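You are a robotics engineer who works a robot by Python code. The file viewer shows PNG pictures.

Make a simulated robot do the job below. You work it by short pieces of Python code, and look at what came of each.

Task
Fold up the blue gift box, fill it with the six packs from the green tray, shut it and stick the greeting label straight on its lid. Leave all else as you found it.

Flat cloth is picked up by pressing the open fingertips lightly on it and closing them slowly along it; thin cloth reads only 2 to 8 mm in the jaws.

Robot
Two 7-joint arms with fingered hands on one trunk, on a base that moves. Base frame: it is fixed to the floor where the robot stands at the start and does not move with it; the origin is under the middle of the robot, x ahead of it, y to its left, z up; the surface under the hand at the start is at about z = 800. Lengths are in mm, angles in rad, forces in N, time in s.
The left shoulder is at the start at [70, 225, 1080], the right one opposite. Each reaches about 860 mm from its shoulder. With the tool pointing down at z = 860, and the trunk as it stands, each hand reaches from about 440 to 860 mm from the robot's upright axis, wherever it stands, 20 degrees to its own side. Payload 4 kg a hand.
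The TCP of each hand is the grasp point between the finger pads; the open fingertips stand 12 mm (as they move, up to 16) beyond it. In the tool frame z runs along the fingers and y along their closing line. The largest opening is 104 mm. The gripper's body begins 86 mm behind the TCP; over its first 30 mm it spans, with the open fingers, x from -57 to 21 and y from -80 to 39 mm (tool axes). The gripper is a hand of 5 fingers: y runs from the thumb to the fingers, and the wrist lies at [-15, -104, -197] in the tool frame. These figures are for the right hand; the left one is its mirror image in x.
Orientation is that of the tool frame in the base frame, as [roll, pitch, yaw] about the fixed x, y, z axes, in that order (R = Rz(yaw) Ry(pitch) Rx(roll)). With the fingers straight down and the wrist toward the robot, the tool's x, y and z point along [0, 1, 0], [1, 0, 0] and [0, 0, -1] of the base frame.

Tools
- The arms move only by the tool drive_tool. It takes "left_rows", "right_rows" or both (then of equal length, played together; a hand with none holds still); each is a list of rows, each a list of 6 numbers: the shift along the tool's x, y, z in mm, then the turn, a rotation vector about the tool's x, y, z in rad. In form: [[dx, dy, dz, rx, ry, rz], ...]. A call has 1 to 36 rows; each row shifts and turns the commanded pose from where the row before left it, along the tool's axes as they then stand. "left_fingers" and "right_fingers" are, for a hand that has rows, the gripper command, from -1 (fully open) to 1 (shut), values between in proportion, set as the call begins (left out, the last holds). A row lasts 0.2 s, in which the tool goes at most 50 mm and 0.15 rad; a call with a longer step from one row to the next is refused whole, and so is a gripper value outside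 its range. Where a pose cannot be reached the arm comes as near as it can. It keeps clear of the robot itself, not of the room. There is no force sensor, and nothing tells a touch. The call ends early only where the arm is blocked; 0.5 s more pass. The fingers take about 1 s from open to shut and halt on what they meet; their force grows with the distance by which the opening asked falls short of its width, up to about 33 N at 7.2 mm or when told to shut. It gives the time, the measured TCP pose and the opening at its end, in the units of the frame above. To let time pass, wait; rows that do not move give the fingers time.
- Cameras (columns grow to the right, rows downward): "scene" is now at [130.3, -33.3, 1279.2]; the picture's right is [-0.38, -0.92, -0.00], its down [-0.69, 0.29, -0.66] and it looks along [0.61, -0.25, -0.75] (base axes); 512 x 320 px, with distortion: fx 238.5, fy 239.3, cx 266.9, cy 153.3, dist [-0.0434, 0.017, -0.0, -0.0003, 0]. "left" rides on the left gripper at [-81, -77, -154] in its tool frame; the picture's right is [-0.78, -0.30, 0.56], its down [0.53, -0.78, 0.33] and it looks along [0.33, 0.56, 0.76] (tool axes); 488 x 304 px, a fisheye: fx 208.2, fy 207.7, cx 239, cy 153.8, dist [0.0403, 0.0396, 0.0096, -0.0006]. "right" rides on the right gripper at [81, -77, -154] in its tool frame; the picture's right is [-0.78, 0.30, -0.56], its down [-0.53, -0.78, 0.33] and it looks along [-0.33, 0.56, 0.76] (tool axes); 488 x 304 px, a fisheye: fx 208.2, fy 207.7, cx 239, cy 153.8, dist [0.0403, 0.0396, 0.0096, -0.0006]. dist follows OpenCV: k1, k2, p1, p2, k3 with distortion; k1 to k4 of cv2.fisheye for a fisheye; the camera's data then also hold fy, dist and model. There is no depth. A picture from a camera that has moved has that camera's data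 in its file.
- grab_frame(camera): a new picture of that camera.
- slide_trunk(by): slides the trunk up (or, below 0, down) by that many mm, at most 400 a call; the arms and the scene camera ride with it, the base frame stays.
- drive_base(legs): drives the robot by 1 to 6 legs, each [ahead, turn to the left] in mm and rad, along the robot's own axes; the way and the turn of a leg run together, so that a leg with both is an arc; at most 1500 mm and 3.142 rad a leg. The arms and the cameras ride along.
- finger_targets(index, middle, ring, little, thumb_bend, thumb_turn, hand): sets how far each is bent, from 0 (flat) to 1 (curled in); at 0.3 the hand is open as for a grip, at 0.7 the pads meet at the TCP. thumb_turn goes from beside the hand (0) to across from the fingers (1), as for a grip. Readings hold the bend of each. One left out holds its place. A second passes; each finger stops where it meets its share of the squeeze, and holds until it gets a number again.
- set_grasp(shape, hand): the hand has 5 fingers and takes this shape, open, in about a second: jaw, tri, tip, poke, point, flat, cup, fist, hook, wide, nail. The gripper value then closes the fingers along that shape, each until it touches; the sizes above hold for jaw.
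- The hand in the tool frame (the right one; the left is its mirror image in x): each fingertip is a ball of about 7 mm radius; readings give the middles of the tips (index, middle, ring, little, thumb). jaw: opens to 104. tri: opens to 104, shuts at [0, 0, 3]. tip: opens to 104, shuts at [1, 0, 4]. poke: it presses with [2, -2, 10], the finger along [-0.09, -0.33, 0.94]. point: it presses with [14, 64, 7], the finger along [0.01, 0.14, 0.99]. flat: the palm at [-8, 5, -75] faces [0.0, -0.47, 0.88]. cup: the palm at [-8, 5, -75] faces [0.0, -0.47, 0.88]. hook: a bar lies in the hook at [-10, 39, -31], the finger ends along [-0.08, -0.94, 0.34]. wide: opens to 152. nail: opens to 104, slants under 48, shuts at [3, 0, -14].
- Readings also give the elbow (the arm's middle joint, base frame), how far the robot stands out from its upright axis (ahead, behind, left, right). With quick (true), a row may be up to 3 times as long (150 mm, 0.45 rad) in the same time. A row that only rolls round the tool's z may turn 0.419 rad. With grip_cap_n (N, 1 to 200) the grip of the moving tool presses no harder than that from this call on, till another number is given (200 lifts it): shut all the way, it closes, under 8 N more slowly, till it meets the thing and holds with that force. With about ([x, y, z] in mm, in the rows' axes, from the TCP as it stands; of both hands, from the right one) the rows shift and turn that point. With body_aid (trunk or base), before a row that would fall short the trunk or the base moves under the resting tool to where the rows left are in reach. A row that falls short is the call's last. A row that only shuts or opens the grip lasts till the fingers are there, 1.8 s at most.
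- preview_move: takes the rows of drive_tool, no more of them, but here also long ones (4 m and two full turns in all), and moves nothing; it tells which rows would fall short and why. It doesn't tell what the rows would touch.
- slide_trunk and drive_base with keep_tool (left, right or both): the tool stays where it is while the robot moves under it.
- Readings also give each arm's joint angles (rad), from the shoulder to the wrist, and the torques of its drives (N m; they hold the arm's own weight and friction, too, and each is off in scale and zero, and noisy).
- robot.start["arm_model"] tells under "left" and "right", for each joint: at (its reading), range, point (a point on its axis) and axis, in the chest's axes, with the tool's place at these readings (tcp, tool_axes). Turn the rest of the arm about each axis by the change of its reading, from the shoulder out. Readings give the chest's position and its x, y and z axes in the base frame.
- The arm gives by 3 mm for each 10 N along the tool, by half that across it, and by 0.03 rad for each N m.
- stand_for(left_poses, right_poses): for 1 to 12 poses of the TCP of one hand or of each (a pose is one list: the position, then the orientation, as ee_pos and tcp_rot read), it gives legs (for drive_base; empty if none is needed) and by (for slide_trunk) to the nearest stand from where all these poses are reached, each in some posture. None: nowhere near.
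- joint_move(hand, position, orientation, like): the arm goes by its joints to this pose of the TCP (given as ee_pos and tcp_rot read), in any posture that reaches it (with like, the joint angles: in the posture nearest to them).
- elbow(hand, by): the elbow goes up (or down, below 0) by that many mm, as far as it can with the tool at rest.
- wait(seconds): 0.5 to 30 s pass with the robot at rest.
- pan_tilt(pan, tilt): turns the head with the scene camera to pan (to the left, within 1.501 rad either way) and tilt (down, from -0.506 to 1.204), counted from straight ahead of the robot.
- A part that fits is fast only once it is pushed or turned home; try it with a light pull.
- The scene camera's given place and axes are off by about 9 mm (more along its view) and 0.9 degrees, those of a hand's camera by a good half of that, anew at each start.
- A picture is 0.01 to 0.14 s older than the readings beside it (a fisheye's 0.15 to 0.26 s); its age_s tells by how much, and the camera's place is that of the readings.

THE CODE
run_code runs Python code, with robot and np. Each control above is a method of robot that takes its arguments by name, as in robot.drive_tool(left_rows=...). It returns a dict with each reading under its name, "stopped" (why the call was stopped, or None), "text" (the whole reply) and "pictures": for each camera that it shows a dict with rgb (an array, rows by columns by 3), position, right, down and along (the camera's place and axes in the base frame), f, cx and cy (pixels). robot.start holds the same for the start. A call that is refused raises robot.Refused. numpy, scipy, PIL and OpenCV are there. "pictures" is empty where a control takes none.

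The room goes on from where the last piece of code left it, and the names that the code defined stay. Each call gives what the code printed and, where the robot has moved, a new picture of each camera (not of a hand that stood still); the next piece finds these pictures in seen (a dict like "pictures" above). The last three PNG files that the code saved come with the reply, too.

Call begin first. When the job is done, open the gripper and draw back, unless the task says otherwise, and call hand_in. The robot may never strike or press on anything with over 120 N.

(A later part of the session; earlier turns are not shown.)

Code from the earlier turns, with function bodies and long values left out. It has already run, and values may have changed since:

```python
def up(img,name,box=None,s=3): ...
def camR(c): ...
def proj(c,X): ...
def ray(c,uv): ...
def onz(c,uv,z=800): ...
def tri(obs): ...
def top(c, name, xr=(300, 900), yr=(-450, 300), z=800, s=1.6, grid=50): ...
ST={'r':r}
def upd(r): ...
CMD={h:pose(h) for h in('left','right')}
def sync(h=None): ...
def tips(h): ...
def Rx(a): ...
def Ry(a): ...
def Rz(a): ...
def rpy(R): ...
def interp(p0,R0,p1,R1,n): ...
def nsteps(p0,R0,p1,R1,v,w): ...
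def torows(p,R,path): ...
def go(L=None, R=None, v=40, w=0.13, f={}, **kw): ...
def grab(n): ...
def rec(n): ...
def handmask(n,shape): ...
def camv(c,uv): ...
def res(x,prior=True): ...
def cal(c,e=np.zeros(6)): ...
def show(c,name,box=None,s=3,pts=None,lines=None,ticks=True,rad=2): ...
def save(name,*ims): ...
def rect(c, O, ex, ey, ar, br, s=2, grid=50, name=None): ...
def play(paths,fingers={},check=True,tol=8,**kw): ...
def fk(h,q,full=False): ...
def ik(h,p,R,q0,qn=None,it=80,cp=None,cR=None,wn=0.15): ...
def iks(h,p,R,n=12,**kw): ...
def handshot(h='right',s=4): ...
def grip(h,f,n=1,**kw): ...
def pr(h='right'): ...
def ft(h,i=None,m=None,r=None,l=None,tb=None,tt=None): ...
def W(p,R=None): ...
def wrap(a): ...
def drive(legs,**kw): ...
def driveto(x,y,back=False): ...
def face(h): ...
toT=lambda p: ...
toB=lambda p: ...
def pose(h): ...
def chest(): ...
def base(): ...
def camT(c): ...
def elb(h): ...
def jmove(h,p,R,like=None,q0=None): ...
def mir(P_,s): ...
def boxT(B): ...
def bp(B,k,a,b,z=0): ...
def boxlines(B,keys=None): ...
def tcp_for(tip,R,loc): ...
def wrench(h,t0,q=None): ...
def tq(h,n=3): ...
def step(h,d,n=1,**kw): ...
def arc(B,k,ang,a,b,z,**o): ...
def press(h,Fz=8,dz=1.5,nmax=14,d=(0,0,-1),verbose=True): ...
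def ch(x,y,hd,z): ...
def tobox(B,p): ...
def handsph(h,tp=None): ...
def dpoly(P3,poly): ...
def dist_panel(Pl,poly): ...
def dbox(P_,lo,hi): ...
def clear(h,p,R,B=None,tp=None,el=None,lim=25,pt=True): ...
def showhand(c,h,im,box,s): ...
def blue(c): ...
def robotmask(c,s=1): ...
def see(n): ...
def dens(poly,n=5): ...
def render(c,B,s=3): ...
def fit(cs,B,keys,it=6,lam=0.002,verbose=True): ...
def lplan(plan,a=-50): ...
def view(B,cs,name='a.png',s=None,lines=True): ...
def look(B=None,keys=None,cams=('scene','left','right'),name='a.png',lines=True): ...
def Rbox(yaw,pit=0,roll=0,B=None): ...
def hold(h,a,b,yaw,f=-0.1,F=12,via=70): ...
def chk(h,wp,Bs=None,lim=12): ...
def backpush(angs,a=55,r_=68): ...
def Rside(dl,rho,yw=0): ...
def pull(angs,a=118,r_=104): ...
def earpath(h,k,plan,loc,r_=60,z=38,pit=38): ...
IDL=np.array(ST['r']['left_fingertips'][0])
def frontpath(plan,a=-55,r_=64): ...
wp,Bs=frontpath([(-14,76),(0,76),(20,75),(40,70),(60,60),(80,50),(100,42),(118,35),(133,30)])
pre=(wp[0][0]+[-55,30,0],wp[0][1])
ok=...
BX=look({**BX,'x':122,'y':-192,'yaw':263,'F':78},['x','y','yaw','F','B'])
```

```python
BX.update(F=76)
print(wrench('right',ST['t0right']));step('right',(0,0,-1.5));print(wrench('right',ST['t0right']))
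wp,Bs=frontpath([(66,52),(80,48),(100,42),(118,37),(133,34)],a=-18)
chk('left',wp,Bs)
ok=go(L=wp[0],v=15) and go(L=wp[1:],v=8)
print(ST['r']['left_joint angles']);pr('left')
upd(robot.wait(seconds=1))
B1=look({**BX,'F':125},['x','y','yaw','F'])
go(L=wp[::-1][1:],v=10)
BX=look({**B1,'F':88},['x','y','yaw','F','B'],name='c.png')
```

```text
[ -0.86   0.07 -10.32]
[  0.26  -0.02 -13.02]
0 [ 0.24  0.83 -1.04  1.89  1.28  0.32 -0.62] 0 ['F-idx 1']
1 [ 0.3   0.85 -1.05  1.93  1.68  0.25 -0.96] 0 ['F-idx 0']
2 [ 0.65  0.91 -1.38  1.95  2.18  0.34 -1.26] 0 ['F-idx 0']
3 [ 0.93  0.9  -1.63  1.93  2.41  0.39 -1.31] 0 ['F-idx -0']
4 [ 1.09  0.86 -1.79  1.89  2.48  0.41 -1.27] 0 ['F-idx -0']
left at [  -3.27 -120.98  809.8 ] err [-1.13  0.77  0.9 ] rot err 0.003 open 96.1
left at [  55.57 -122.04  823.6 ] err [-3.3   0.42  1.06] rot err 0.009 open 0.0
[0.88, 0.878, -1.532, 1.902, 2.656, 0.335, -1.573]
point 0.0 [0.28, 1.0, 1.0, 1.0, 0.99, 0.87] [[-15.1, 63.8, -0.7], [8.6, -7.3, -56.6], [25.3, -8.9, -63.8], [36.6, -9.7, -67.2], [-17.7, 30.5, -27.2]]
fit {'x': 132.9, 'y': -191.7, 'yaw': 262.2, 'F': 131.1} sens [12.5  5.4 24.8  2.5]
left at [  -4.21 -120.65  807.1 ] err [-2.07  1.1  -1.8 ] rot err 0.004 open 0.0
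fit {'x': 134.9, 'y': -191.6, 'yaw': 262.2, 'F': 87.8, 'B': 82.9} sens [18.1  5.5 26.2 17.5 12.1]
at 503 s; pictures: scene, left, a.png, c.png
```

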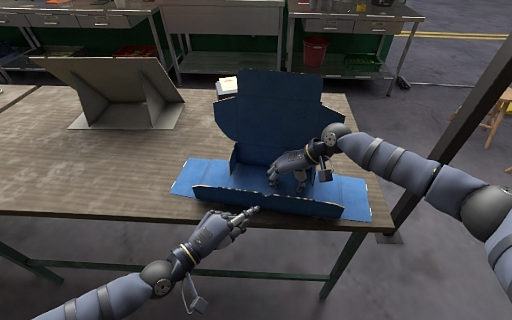

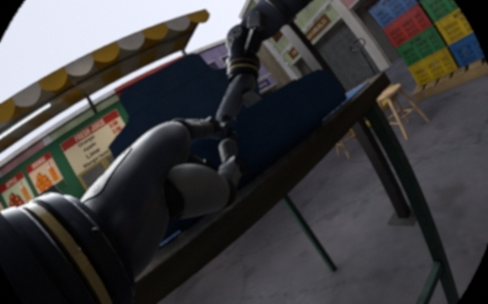

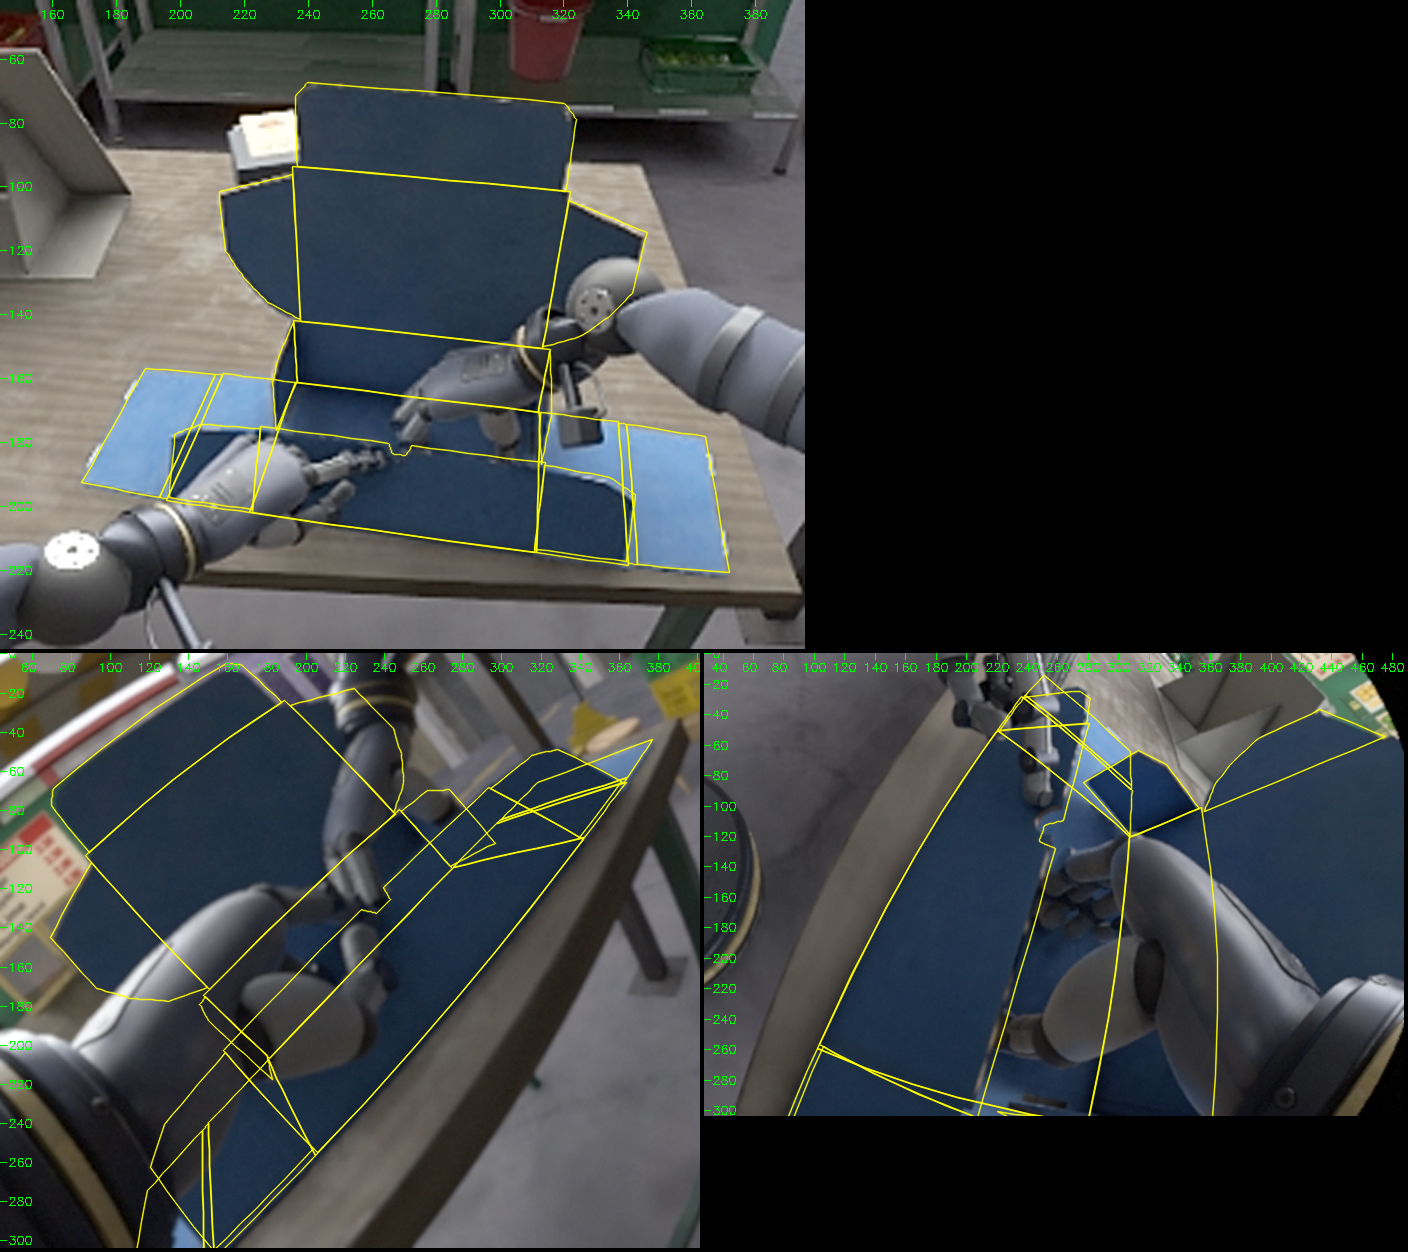

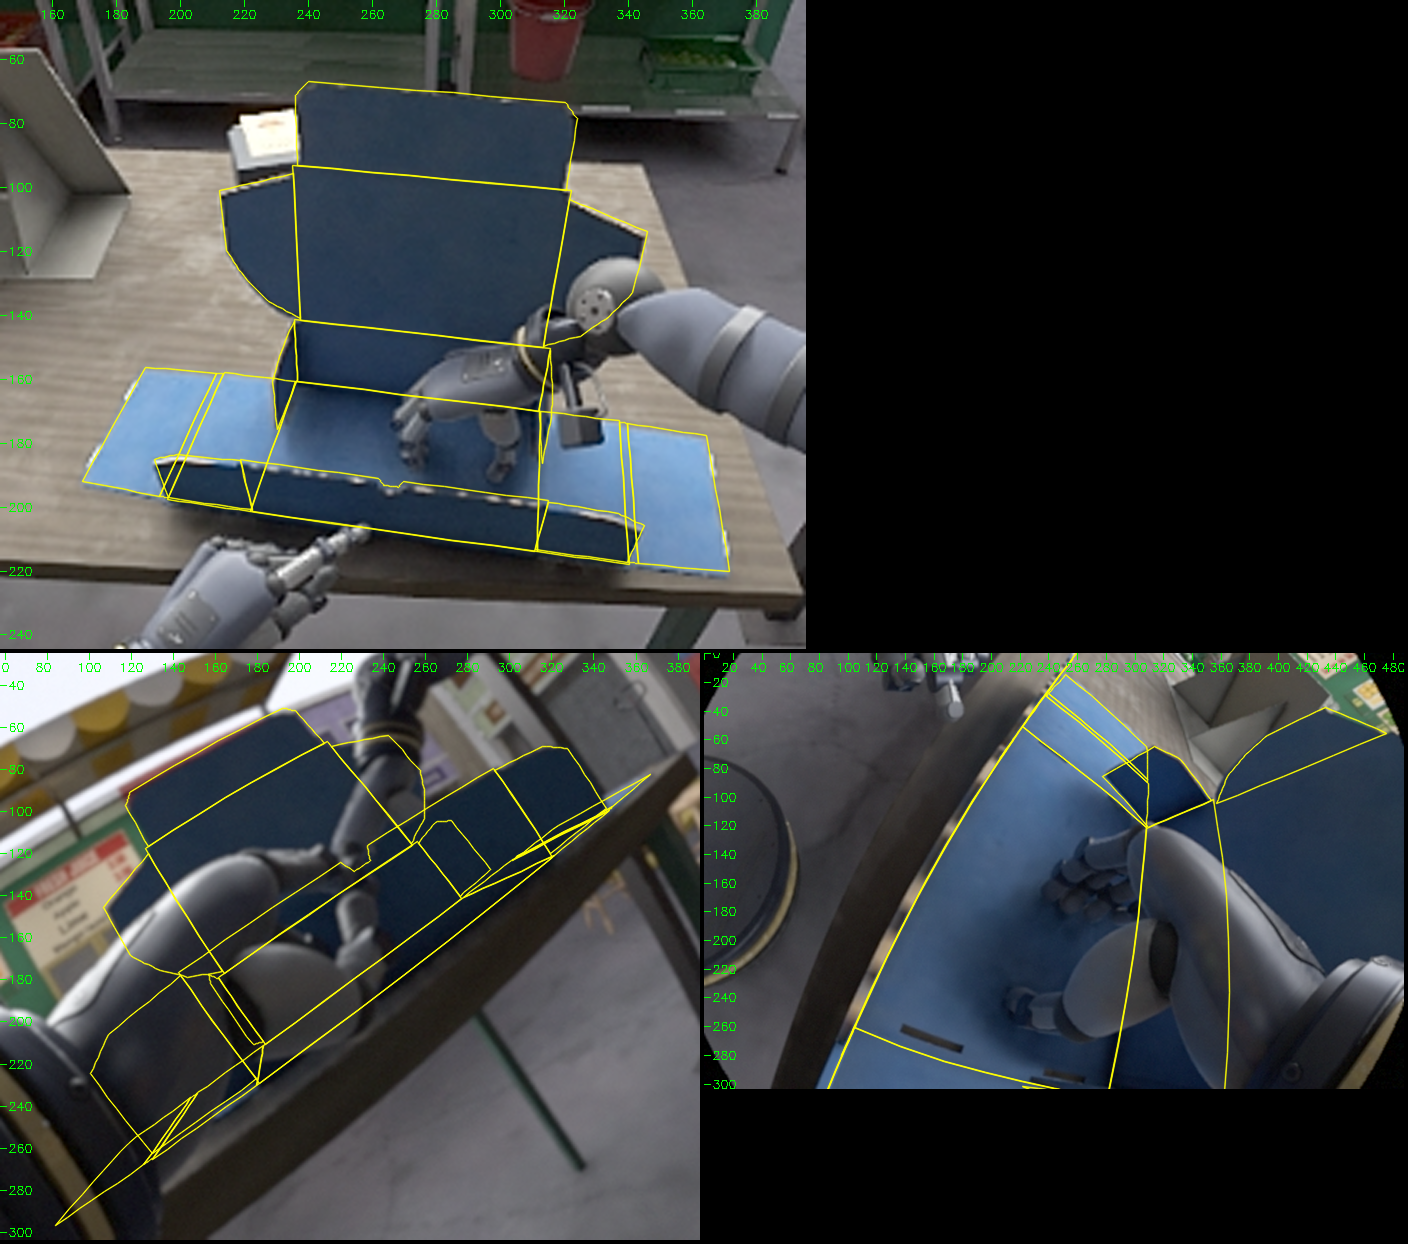

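```python
BX.update(x=133.5,F=87)
go(L=[(CMD['left'][0]+[-50,60,40],None),((-30,80,950),Rbox(-20,30))],v=30)
print(ST['r']['left_joint angles'])
R=Rbox(-20,24);q,e,el,m=ik('left',(20,100,940),R,[0.4,0.57,-0.47,1.66,1.13,-0.77,-0.52]);print(q,e,el)
jmove('left',(20,100,940),R,like=q)
wp,Bs=earpath('left','Fem',[(-14,15),(0,18),(25,28),(50,42),(75,56),(100,68),(118,72),(133,72)],IDL,r_=63,pit=24)
pre=(wp[0][0]+[-15,10,40],wp[0][1]);chk('left',[pre]+wp,[BX]+Bs,lim=20)
clear('right',*pose('right'),{**BX,'Fem':135},el=elb('right'),lim=30)
```

```text
left at [-30.91  80.74 949.7 ] err [-0.91  0.74 -0.3 ] rot err 0.006 open 0.0
[0.054, 1.78, -0.621, 2.381, 2.484, 0.318, -1.044]
[-0.15  1.05  0.1   2.2   1.1  -0.75  0.02] 5.645899243510499e-13 [-403.13  323.66 1010.59]
left [ 19.7  100.79 939.3 ] [-0.162, 1.068, 0.106, 2.197, 1.1, -0.73, 0.026] [-402.71  327.46 1016.1 ]
0 [-0.28  0.73 -0.01  2.27  0.64 -0.76  0.09] 0 []
1 [-0.23  0.66 -0.11  2.15  0.59 -0.68  0.03] 0 ['Fem-idx 16']
2 [-0.16  0.73 -0.15  2.08  0.71 -0.65 -0.02] 0 ['Fem-idx 1']
3 [ 0.04  0.8  -0.25  1.9   1.12 -0.63 -0.38] 0 ['Fem-idx 1']
4 [ 0.25  0.71 -0.28  1.65  1.47 -0.87 -0.85] 0 ['Fem-idx 1']
5 [ 0.47  0.6  -0.34  1.38  1.61 -1.11 -1.13] 0 ['Fem-idx 1']
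6 [ 0.64  0.51 -0.41  1.15  1.66 -1.29 -1.32] 0 ['Fem-idx 1', 'Bem-idx 19']
7 [ 0.68  0.48 -0.45  1.12  1.66 -1.33 -1.35] 0 ['Fem-idx 2']
8 [ 0.65  0.48 -0.46  1.19  1.66 -1.29 -1.31] 0 ['Fem-idx 2', 'Bem-ring 20']
   clear right ['table-thumb 4', 'base-thumb 1']
at 508 s; pictures: scene, left
```

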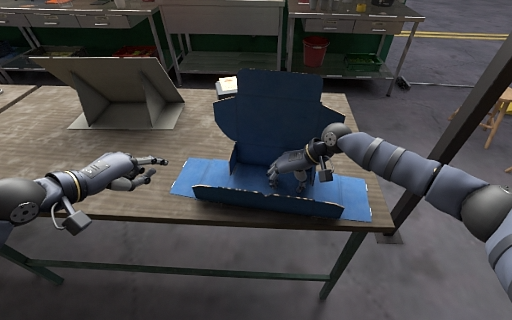

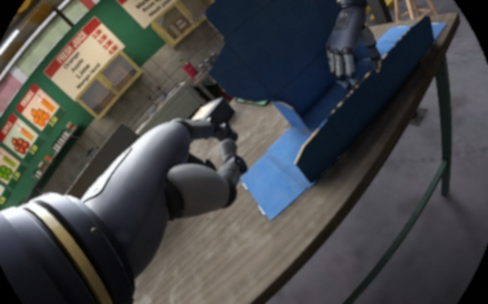

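```python
ok=go(L=[pre],v=25) and go(L=wp[0],v=12) and go(L=wp[1:],v=8)
if ok:
    upd(robot.wait(seconds=1))
    B1=look({**BX,'Fem':130},['x','y','yaw'])
    go(L=wp[::-1][1:5],v=10)
    BX=look({**B1,'Fem':90},['x','y','yaw'],name='c.png')
```

```text
left at [ -9.44  47.56 857.4 ] err [ 2.53 -3.    2.25] rot err 0.011 open 0.0
left at [  2.11  39.88 816.7 ] err [-0.93 -0.68  1.55] rot err 0.011 open 0.0
left at [119.62 -40.19 819.9 ] err [ 1.08 -0.45  0.68] rot err 0.007 open 0.0
fit {'x': 132.4, 'y': -194.7, 'yaw': 262.9} sens [22.1  6.7 35.9]
left at [ 89.24  39.88 820.2 ] err [0.33 1.11 1.56] rot err 0.009 open 96.1
fit {'x': 130.6, 'y': -193.1, 'yaw': 262.4} sens [22.5  6.6 34.9]
at 520 s; pictures: scene, left, a.png, c.png
```

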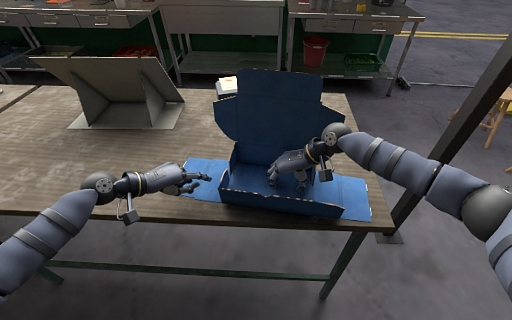

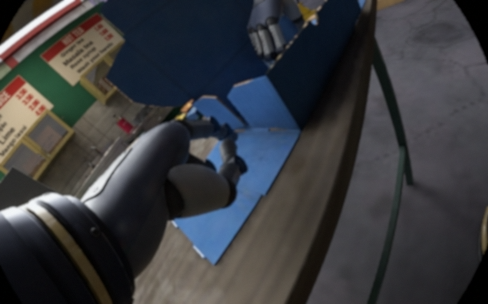

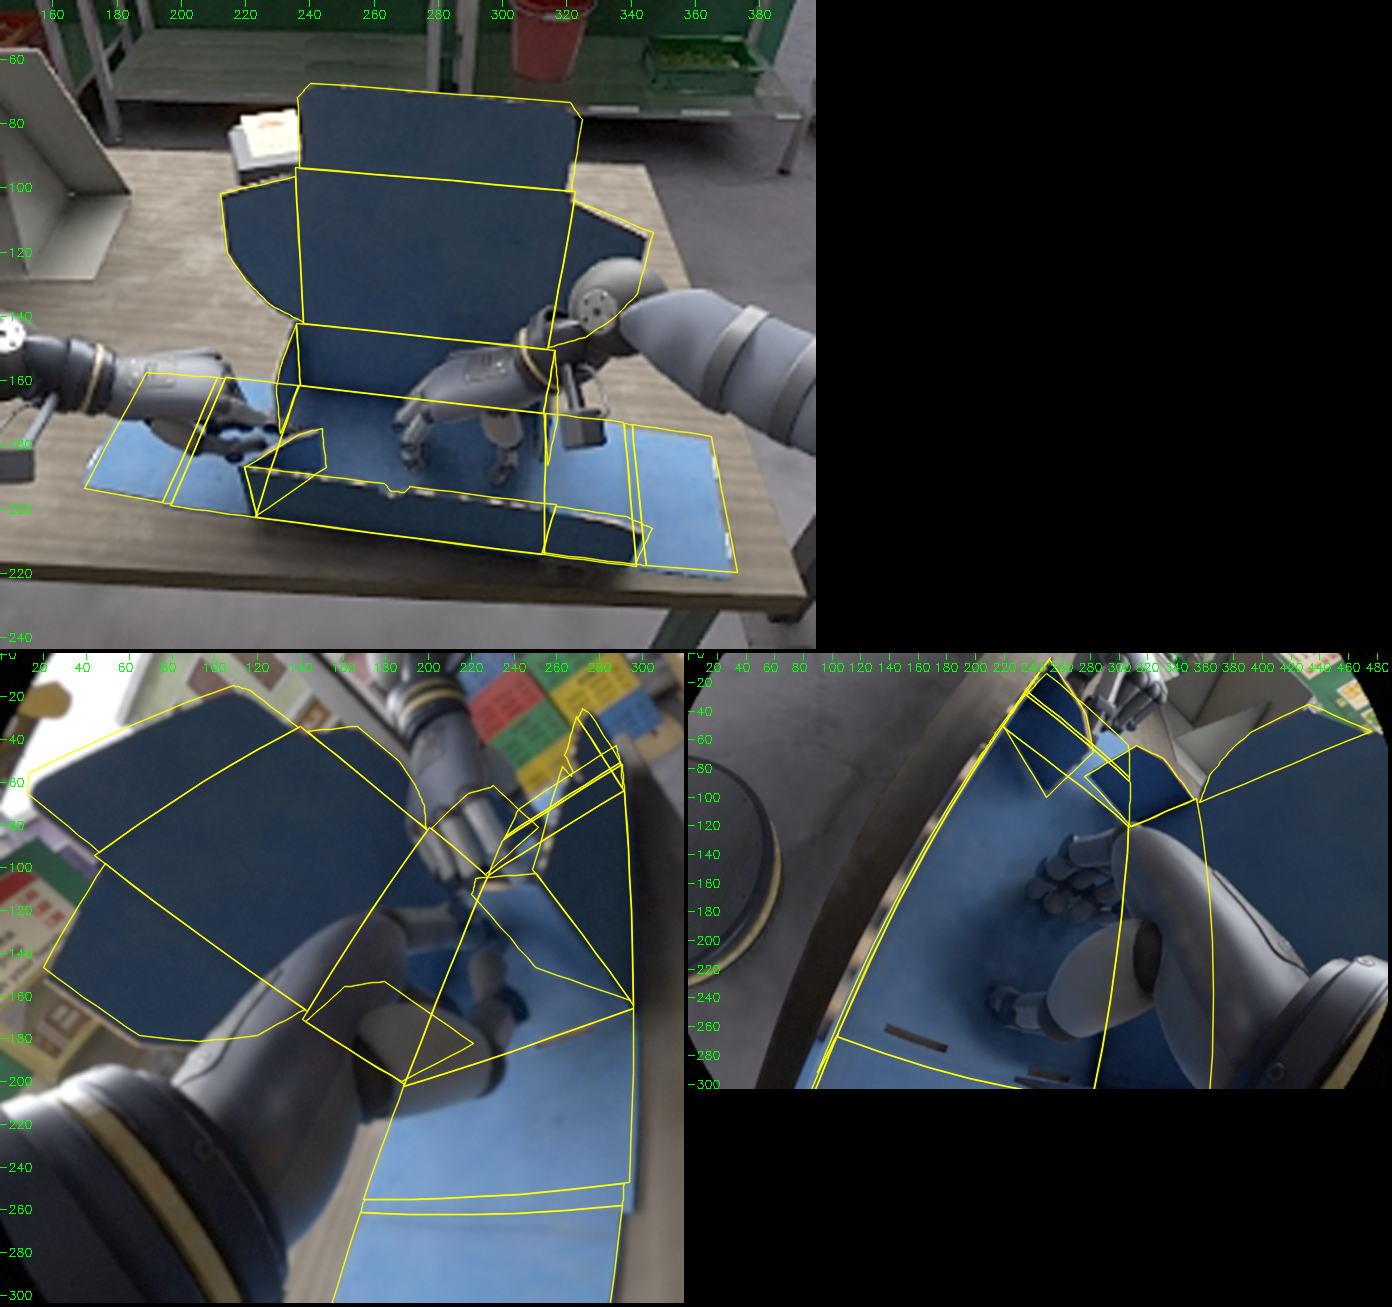

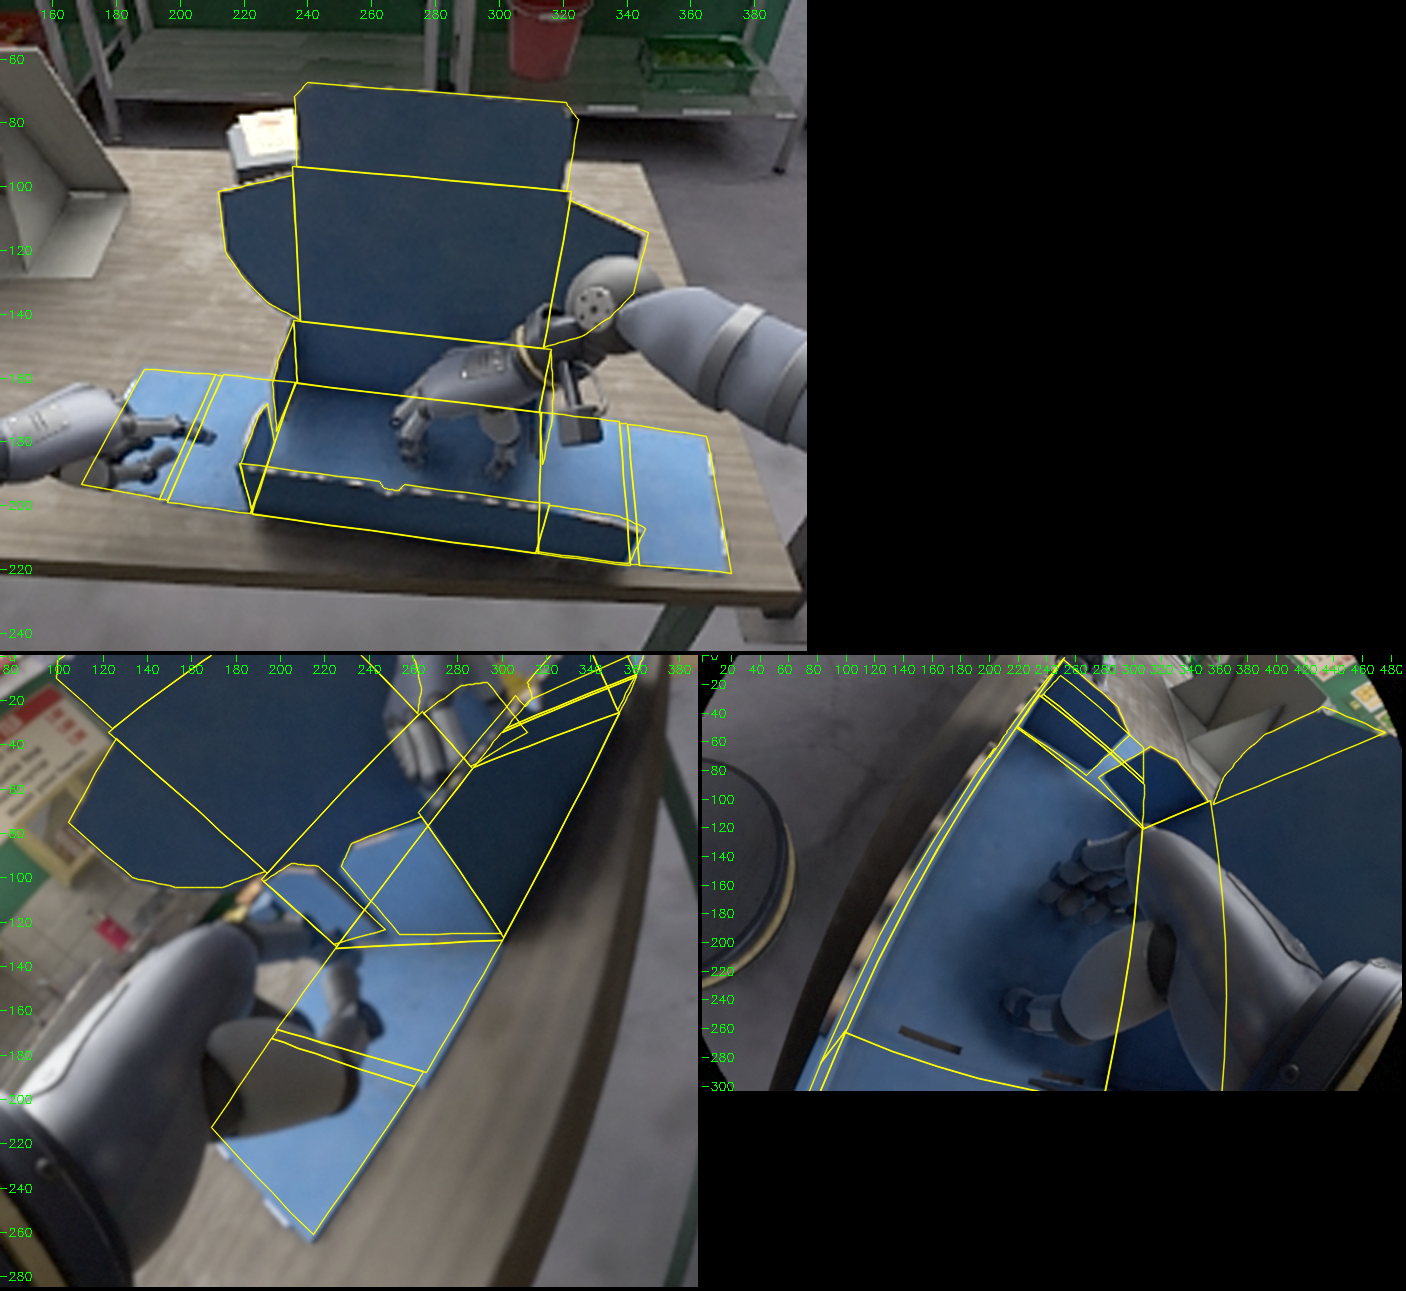

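```python
BX.update(x=131.5,y=-192,yaw=262.4)
go(L=[(CMD['left'][0]+[0,30,110],None)],R=[(CMD['right'][0]+[0,0,110],None),((40,-470,950),Rbox(25,24))],v=30)
upd(robot.set_grasp(shape='jaw',hand='left'));upd(robot.set_grasp(shape='point',hand='right'))
hold('left',-45,-5,-72,via=110)
IDR=np.array(ST['r']['right_fingertips'][0])
BX=look(BX,['x','y','yaw'])
wp,Bs=earpath('right','Fep',[(-14,28),(0,30),(25,38),(50,50),(75,60),(100,68),(118,72),(133,72)],IDR,r_=63,pit=24)
pre=(wp[0][0]+[-15,-10,40],wp[0][1]);chk('right',[pre]+wp,[BX]+Bs,lim=20);print(ST['r']['right_joint angles'])
```

```text
left at [ 89.92  65.99 929.8 ] err [ 1.01 -2.78  1.16] rot err 0.009 open 96.1
right at [  40.79 -467.57  943.6 ] err [ 0.79  2.43 -6.4 ] rot err 0.008 open 57.2
   clear left ['table-mid 0', 'base-mid -3', 'Fem-thumb 16', 'Sm-thumb 18']
left at [ 133.86 -148.21  922.7 ] err [ 1.37 -1.47  0.7 ] rot err 0.009 open 57.6
left at [ 132.95 -149.96  824.  ] err [ 0.45 -3.23  3.  ] rot err 0.009 open 57.6
left pressed 9 [ 132.5  -146.73  805.  ] [ 133.71 -149.72  813.7 ] F [  1.26  -0.2  -12.25] tips z [809.79 810.51 814.64 826.24 811.06]
fit {'x': 130.9, 'y': -189.0, 'yaw': 262.6} sens [12.3  9.3 27.1]
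0 [ 0.42  1.39 -1.22  2.44 -0.34 -0.74  1.51] 0 []
1 [ 0.39  1.26 -1.23  2.31 -0.41 -0.73  1.51] 0 ['Fep-idx 15']
2 [ 0.43  1.28 -1.21  2.27 -0.36 -0.63  1.48] 0 ['Fep-idx -0']
3 [ 0.58  1.28 -1.26  2.13 -0.2  -0.37  1.35] 0 ['Fep-idx -0']
4 [ 1.04  1.23 -1.67  1.93 -0.07 -0.07  1.26] 0 ['Fep-idx 0']
5 [ 1.25  1.12 -1.86  1.75 -0.17  0.16  1.38] 0 ['Fep-idx 0']
6 [ 1.28  1.01 -1.86  1.63 -0.25  0.31  1.44] 0 ['Fep-idx -0']
7 [ 1.27  0.96 -1.84  1.58 -0.32  0.37  1.48] 0 ['Fep-idx 0']
8 [ 1.26  0.94 -1.83  1.62 -0.37  0.32  1.54] 0 ['Fep-idx -0', 'Bep-ring 17']
[0.812, 1.459, -1.112, 2.253, 0.445, -0.576, 1.052]
at 537 s; pictures: scene, right, left, a.png
```

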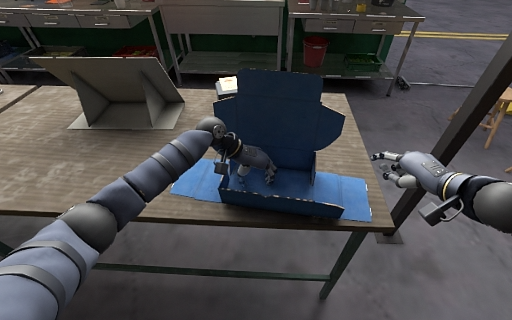

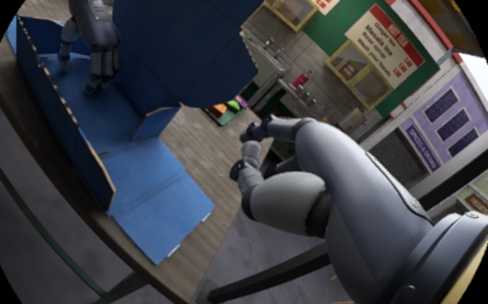

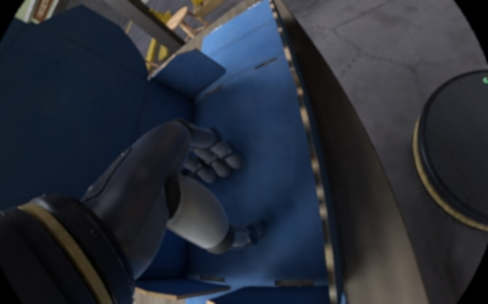

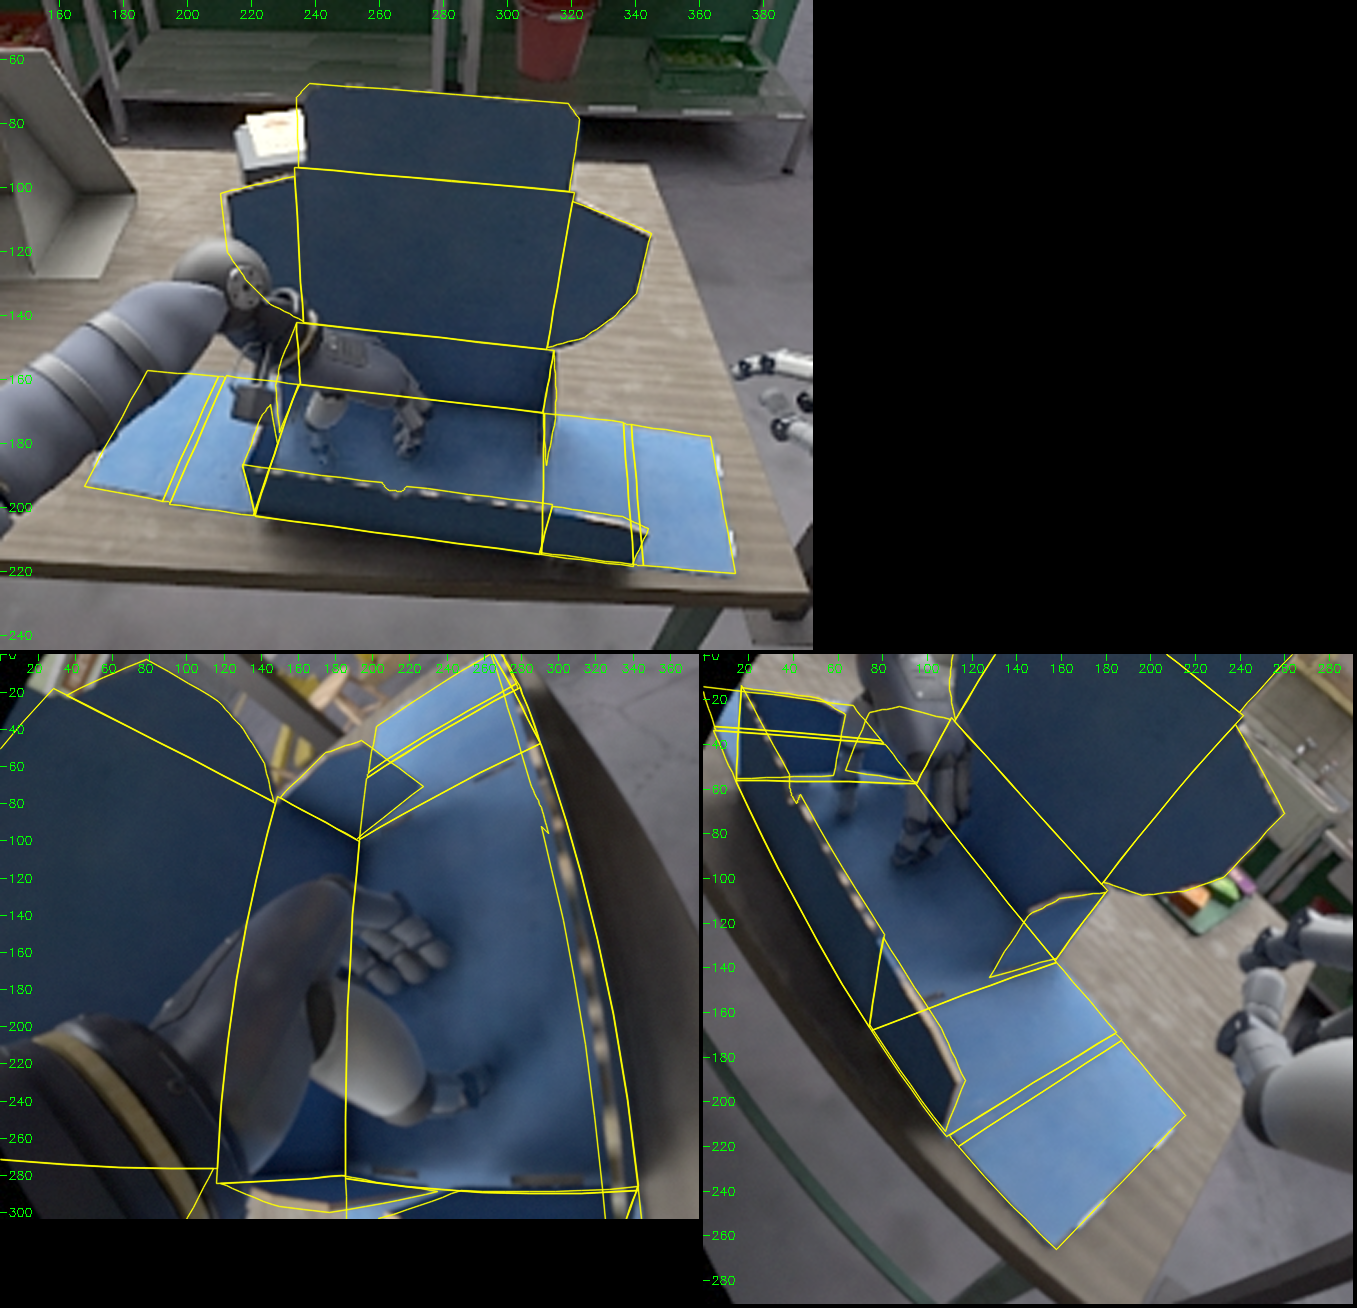

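```python
BX.update(y=-191)
wp,Bs=earpath('right','Fep',[(-14,28),(0,30),(25,38),(50,50),(75,60),(100,68),(118,72),(133,72)],IDR,r_=63,pit=24)
pre=(wp[0][0]+[-15,-10,40],wp[0][1])
ok=go(R=[(pre[0]+[0,0,50],pre[1]),pre],v=25)
upd(robot.elbow(hand='right',by=-100));print(ST['r']['right_joint angles'],elb('right'),pose('right')[0]-CMD['right'][0])
ok=ok and go(R=wp[0],v=12) and go(R=wp[1:],v=8)
if ok:
    upd(robot.wait(seconds=1));print(ST['r']['right_joint angles'])
    B1=look({**BX,'Fep':130},['x','y','yaw'])
    go(R=wp[::-1][1:5],v=10)
    BX=look({**B1,'Fep':90},['x','y','yaw'],name='c.png')
```

```text
NOT MOVED: ['right hand would fall short: row 6 (row 6: joint 4 at its end (1 is at the shoulder); short by 12.0 mm and 0.0 rad; another posture of the arm reaches the last pose; with body_aid the robot looks for a place from which the rows are in reach)']
right at [  40.   -467.72  944.  ] err [103.54 -65.76  88.41] rot err 0.058 open 95.8
[0.024, 1.173, -0.155, 2.255, 0.682, -0.768, 0.576] [-369.57 -715.44 1042.2 ] [-1.31  1.76 -6.2 ]
at 539 s; pictures: scene
```

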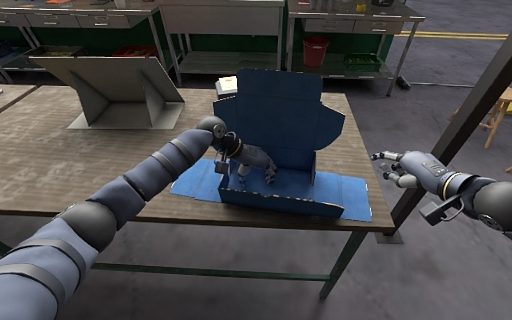

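```python
sync('right')
wp,Bs=earpath('right','Fep',[(-14,36),(0,36),(25,42),(50,52),(75,62),(100,68),(118,72),(133,72)],IDR,r_=63,pit=24)
pre=(wp[0][0]+[-5,-45,15],wp[0][1]);mid=(wp[0][0]+[0,-80,60],wp[0][1])
for t in np.linspace(0,1,5): clear('right',CMD['right'][0]*(1-t)+mid[0]*t,mid[1],BX,lim=15)
chk('right',[mid,pre]+wp,[BX,BX]+Bs,lim=20)
ok=go(R=[mid,pre],v=25) and go(R=wp[0],v=12) and go(R=wp[1:],v=8)
if ok:
    upd(robot.wait(seconds=1));print(ST['r']['right_joint angles'])
    B1=look({**BX,'Fep':130},['x','y','yaw'])
    go(R=wp[::-1][1:5],v=10)
    BX=look({**B1,'Fep':90},['x','y','yaw'],name='c.png')
```

```text
clear right []
   clear right []
   clear right []
   clear right []
   clear right []
0 [-0.71  1.16  0.28  2.27  0.93 -0.38  0.11] 0 []
1 [-0.52  0.96  0.03  2.25  0.75 -0.45  0.07] 0 []
2 [-0.38  0.78 -0.11  2.25  0.59 -0.58  0.07] 0 ['Fep-idx 15']
3 [-0.33  0.8  -0.13  2.22  0.63 -0.58  0.07] 0 ['Fep-idx -0']
4 [-0.15  0.93 -0.26  2.09  0.89 -0.5  -0.08] 0 ['Fep-idx -0']
5 [ 0.06  0.9  -0.33  1.9   1.35 -0.6  -0.57] 0 ['Fep-idx 0']
6 [ 0.24  0.79 -0.37  1.72  1.55 -0.8  -0.86] 0 ['Fep-idx 0']
7 [ 0.35  0.71 -0.42  1.62  1.58 -0.91 -0.95] 0 ['Fep-idx -0']
8 [ 0.4   0.67 -0.45  1.58  1.59 -0.96 -1.  ] 0 ['Fep-idx 0']
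9 [ 0.39  0.65 -0.46  1.62  1.55 -0.94 -0.95] 0 ['Fep-idx -0', 'Bep-ring 17']
right at [ -47.37 -445.04  828.8 ] err [ 1.14 -1.75 -1.79] rot err 0.002 open 95.8
right at [ -40.24 -400.12  815.5 ] err [ 3.26 -1.82 -0.09] rot err 0.004 open 95.8
right at [  80.04 -333.67  818.2 ] err [ 3.14 -1.29 -1.46] rot err 0.004 open 95.8
[0.632, 0.857, -0.908, 1.604, 1.838, -0.656, -1.002]
fit {'x': 137.6, 'y': -188.6, 'yaw': 261.1} sens [14.6  9.  30.8]
right at [  38.99 -407.33  819.5 ] err [ 2.56 -0.64  0.42] rot err 0.008 open 96.1
fit {'x': 135.9, 'y': -190.1, 'yaw': 261.3} sens [12.4  8.3 28.3]
at 553 s; pictures: scene, right, left, a.png, c.png
```

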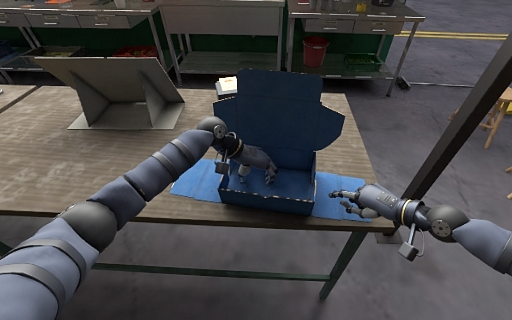

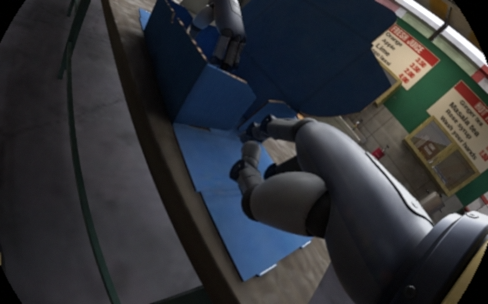

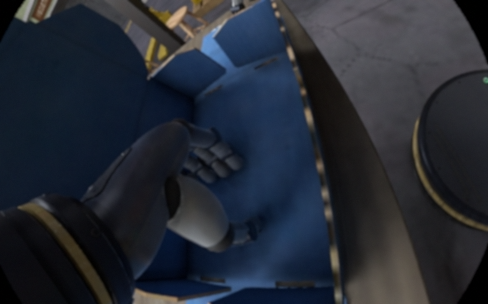

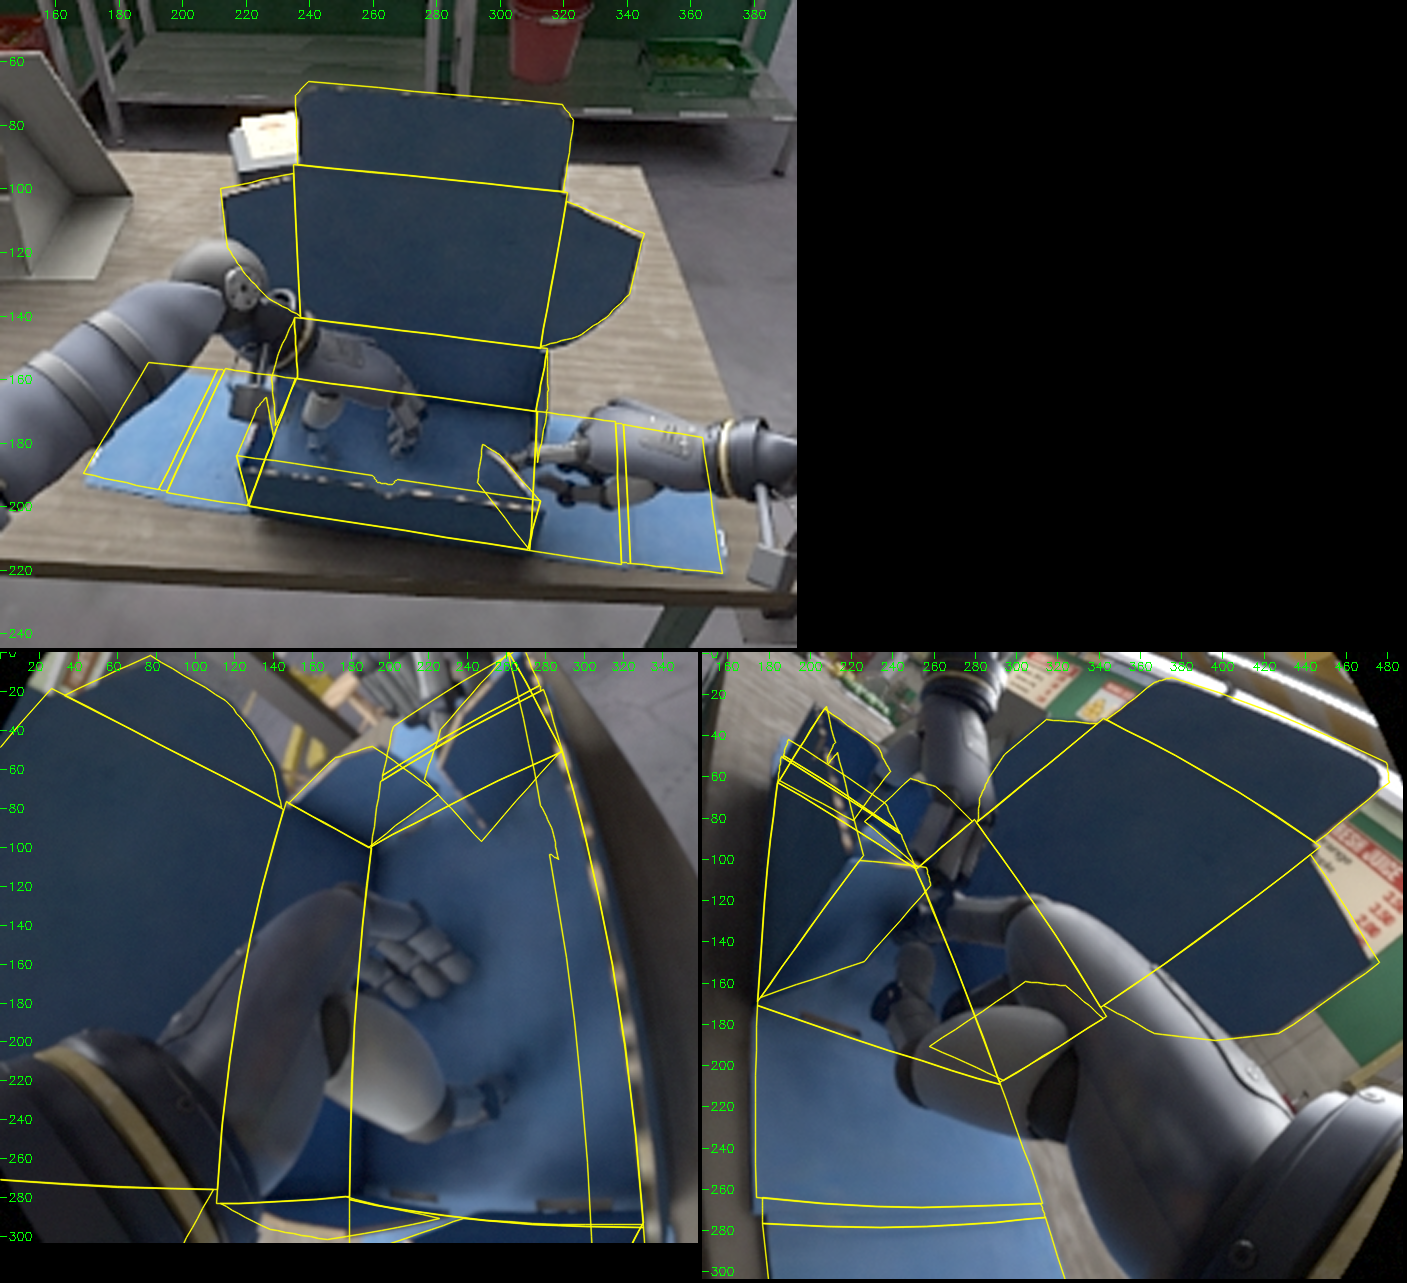

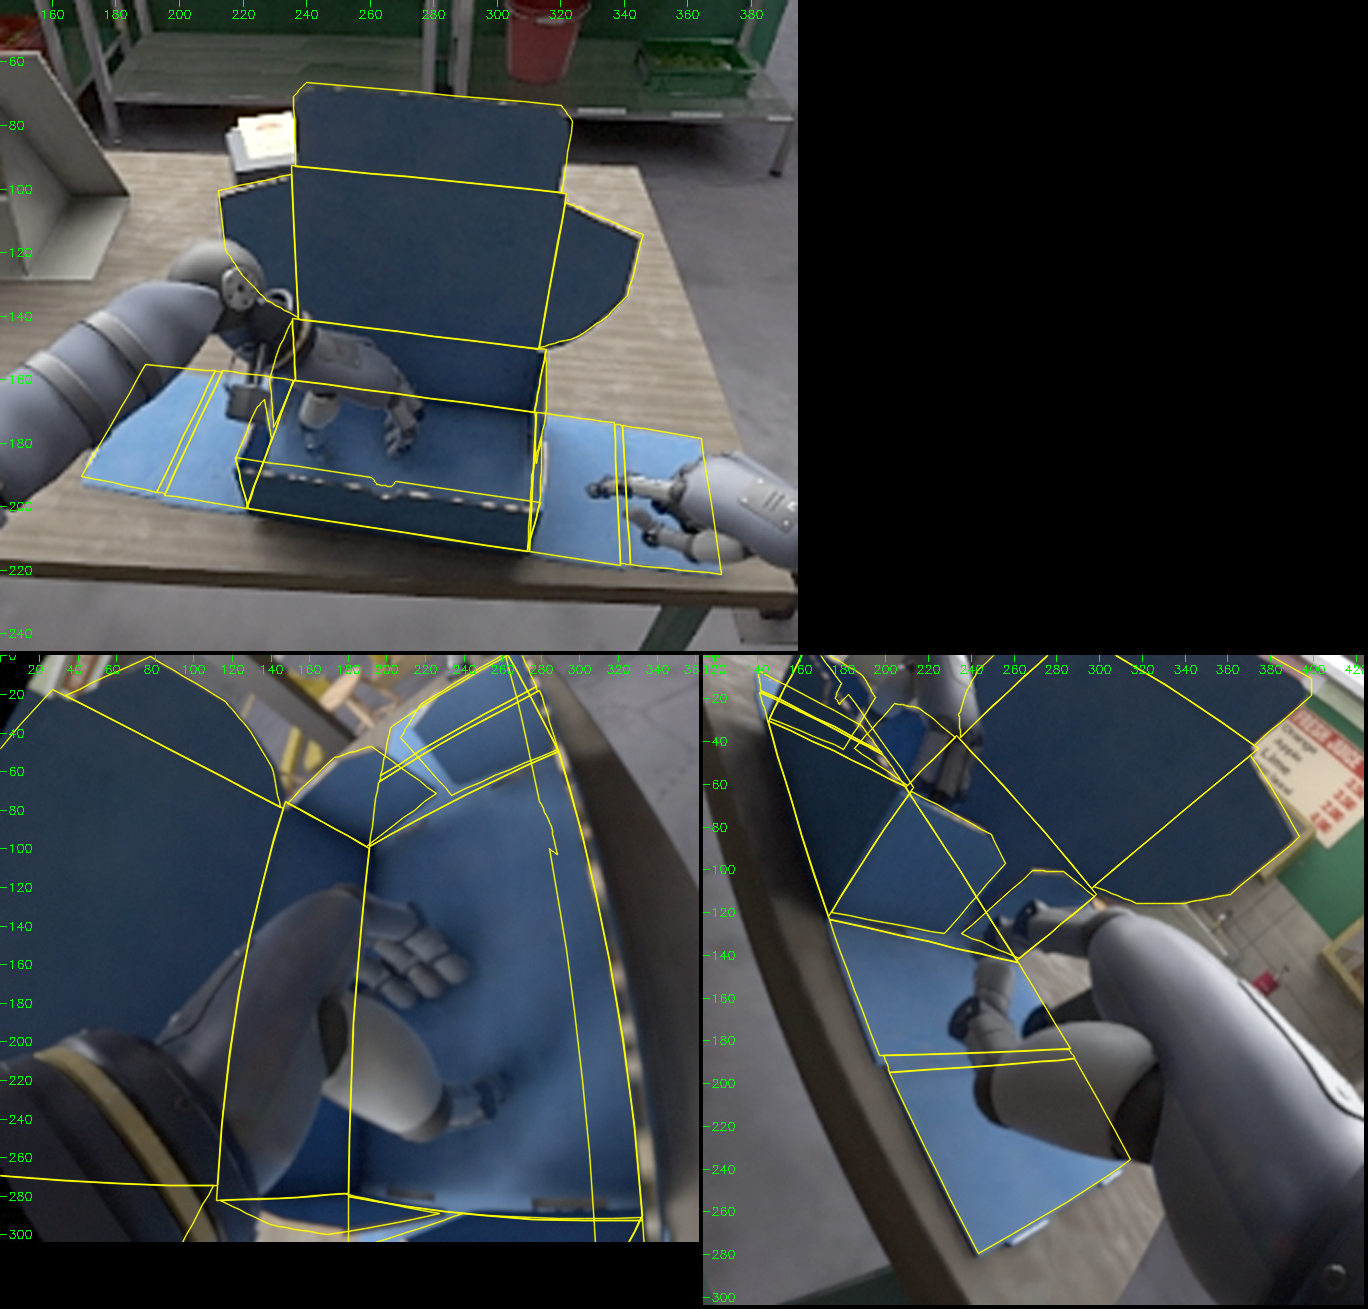

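```python
go(R=[(CMD['right'][0]+[-20,-50,90],None)],v=30)
BX=look({**BX,'x':133,'yaw':262,'F':84},['x','y','yaw','F','B'],name='b.png')
print(wrench('left',ST['t0left']))
step('left',(0,0,3));print(wrench('left',ST['t0left']))
p,R=CMD['left']
go(L=(p+[-45,0,0],Rz(4)@R),v=5,tol=12);print(wrench('left',ST['t0left']));pr('left')
BX=look({**BX,'x':BX['x']-42,'yaw':BX['yaw']+2},['x','y','yaw'])
```

```text
right at [  16.94 -456.12  911.9 ] err [0.51 0.57 2.82] rot err 0.007 open 96.1
fit {'x': 136.6, 'y': -190.0, 'yaw': 261.5, 'F': 96.6, 'B': 83.3} sens [12.2  8.1 25.3  1.2 12.9]
[ -0.58   1.44 -11.65]
[-0.82  0.78 -9.12]
left at [  90.02 -148.5   814.6 ] err [ 2.53 -1.77  6.6 ] rot err 0.014 open 55.2
[-3.38  0.54 -9.57]
jaw 55.2 [0.48, 0.49, 0.48, 0.49, 0.5, 1.0] [[-5.5, 35.2, 2.0], [10.9, 35.1, 2.9], [28.4, 36.1, -0.5], [41.7, 38.3, -12.0], [1.6, -35.5, 1.8]]
fit {'x': 129.3, 'y': -188.3, 'yaw': 262.6} sens [10.9  6.7 24.4]
at 556 s; pictures: scene, right, left, b.png, a.png
```

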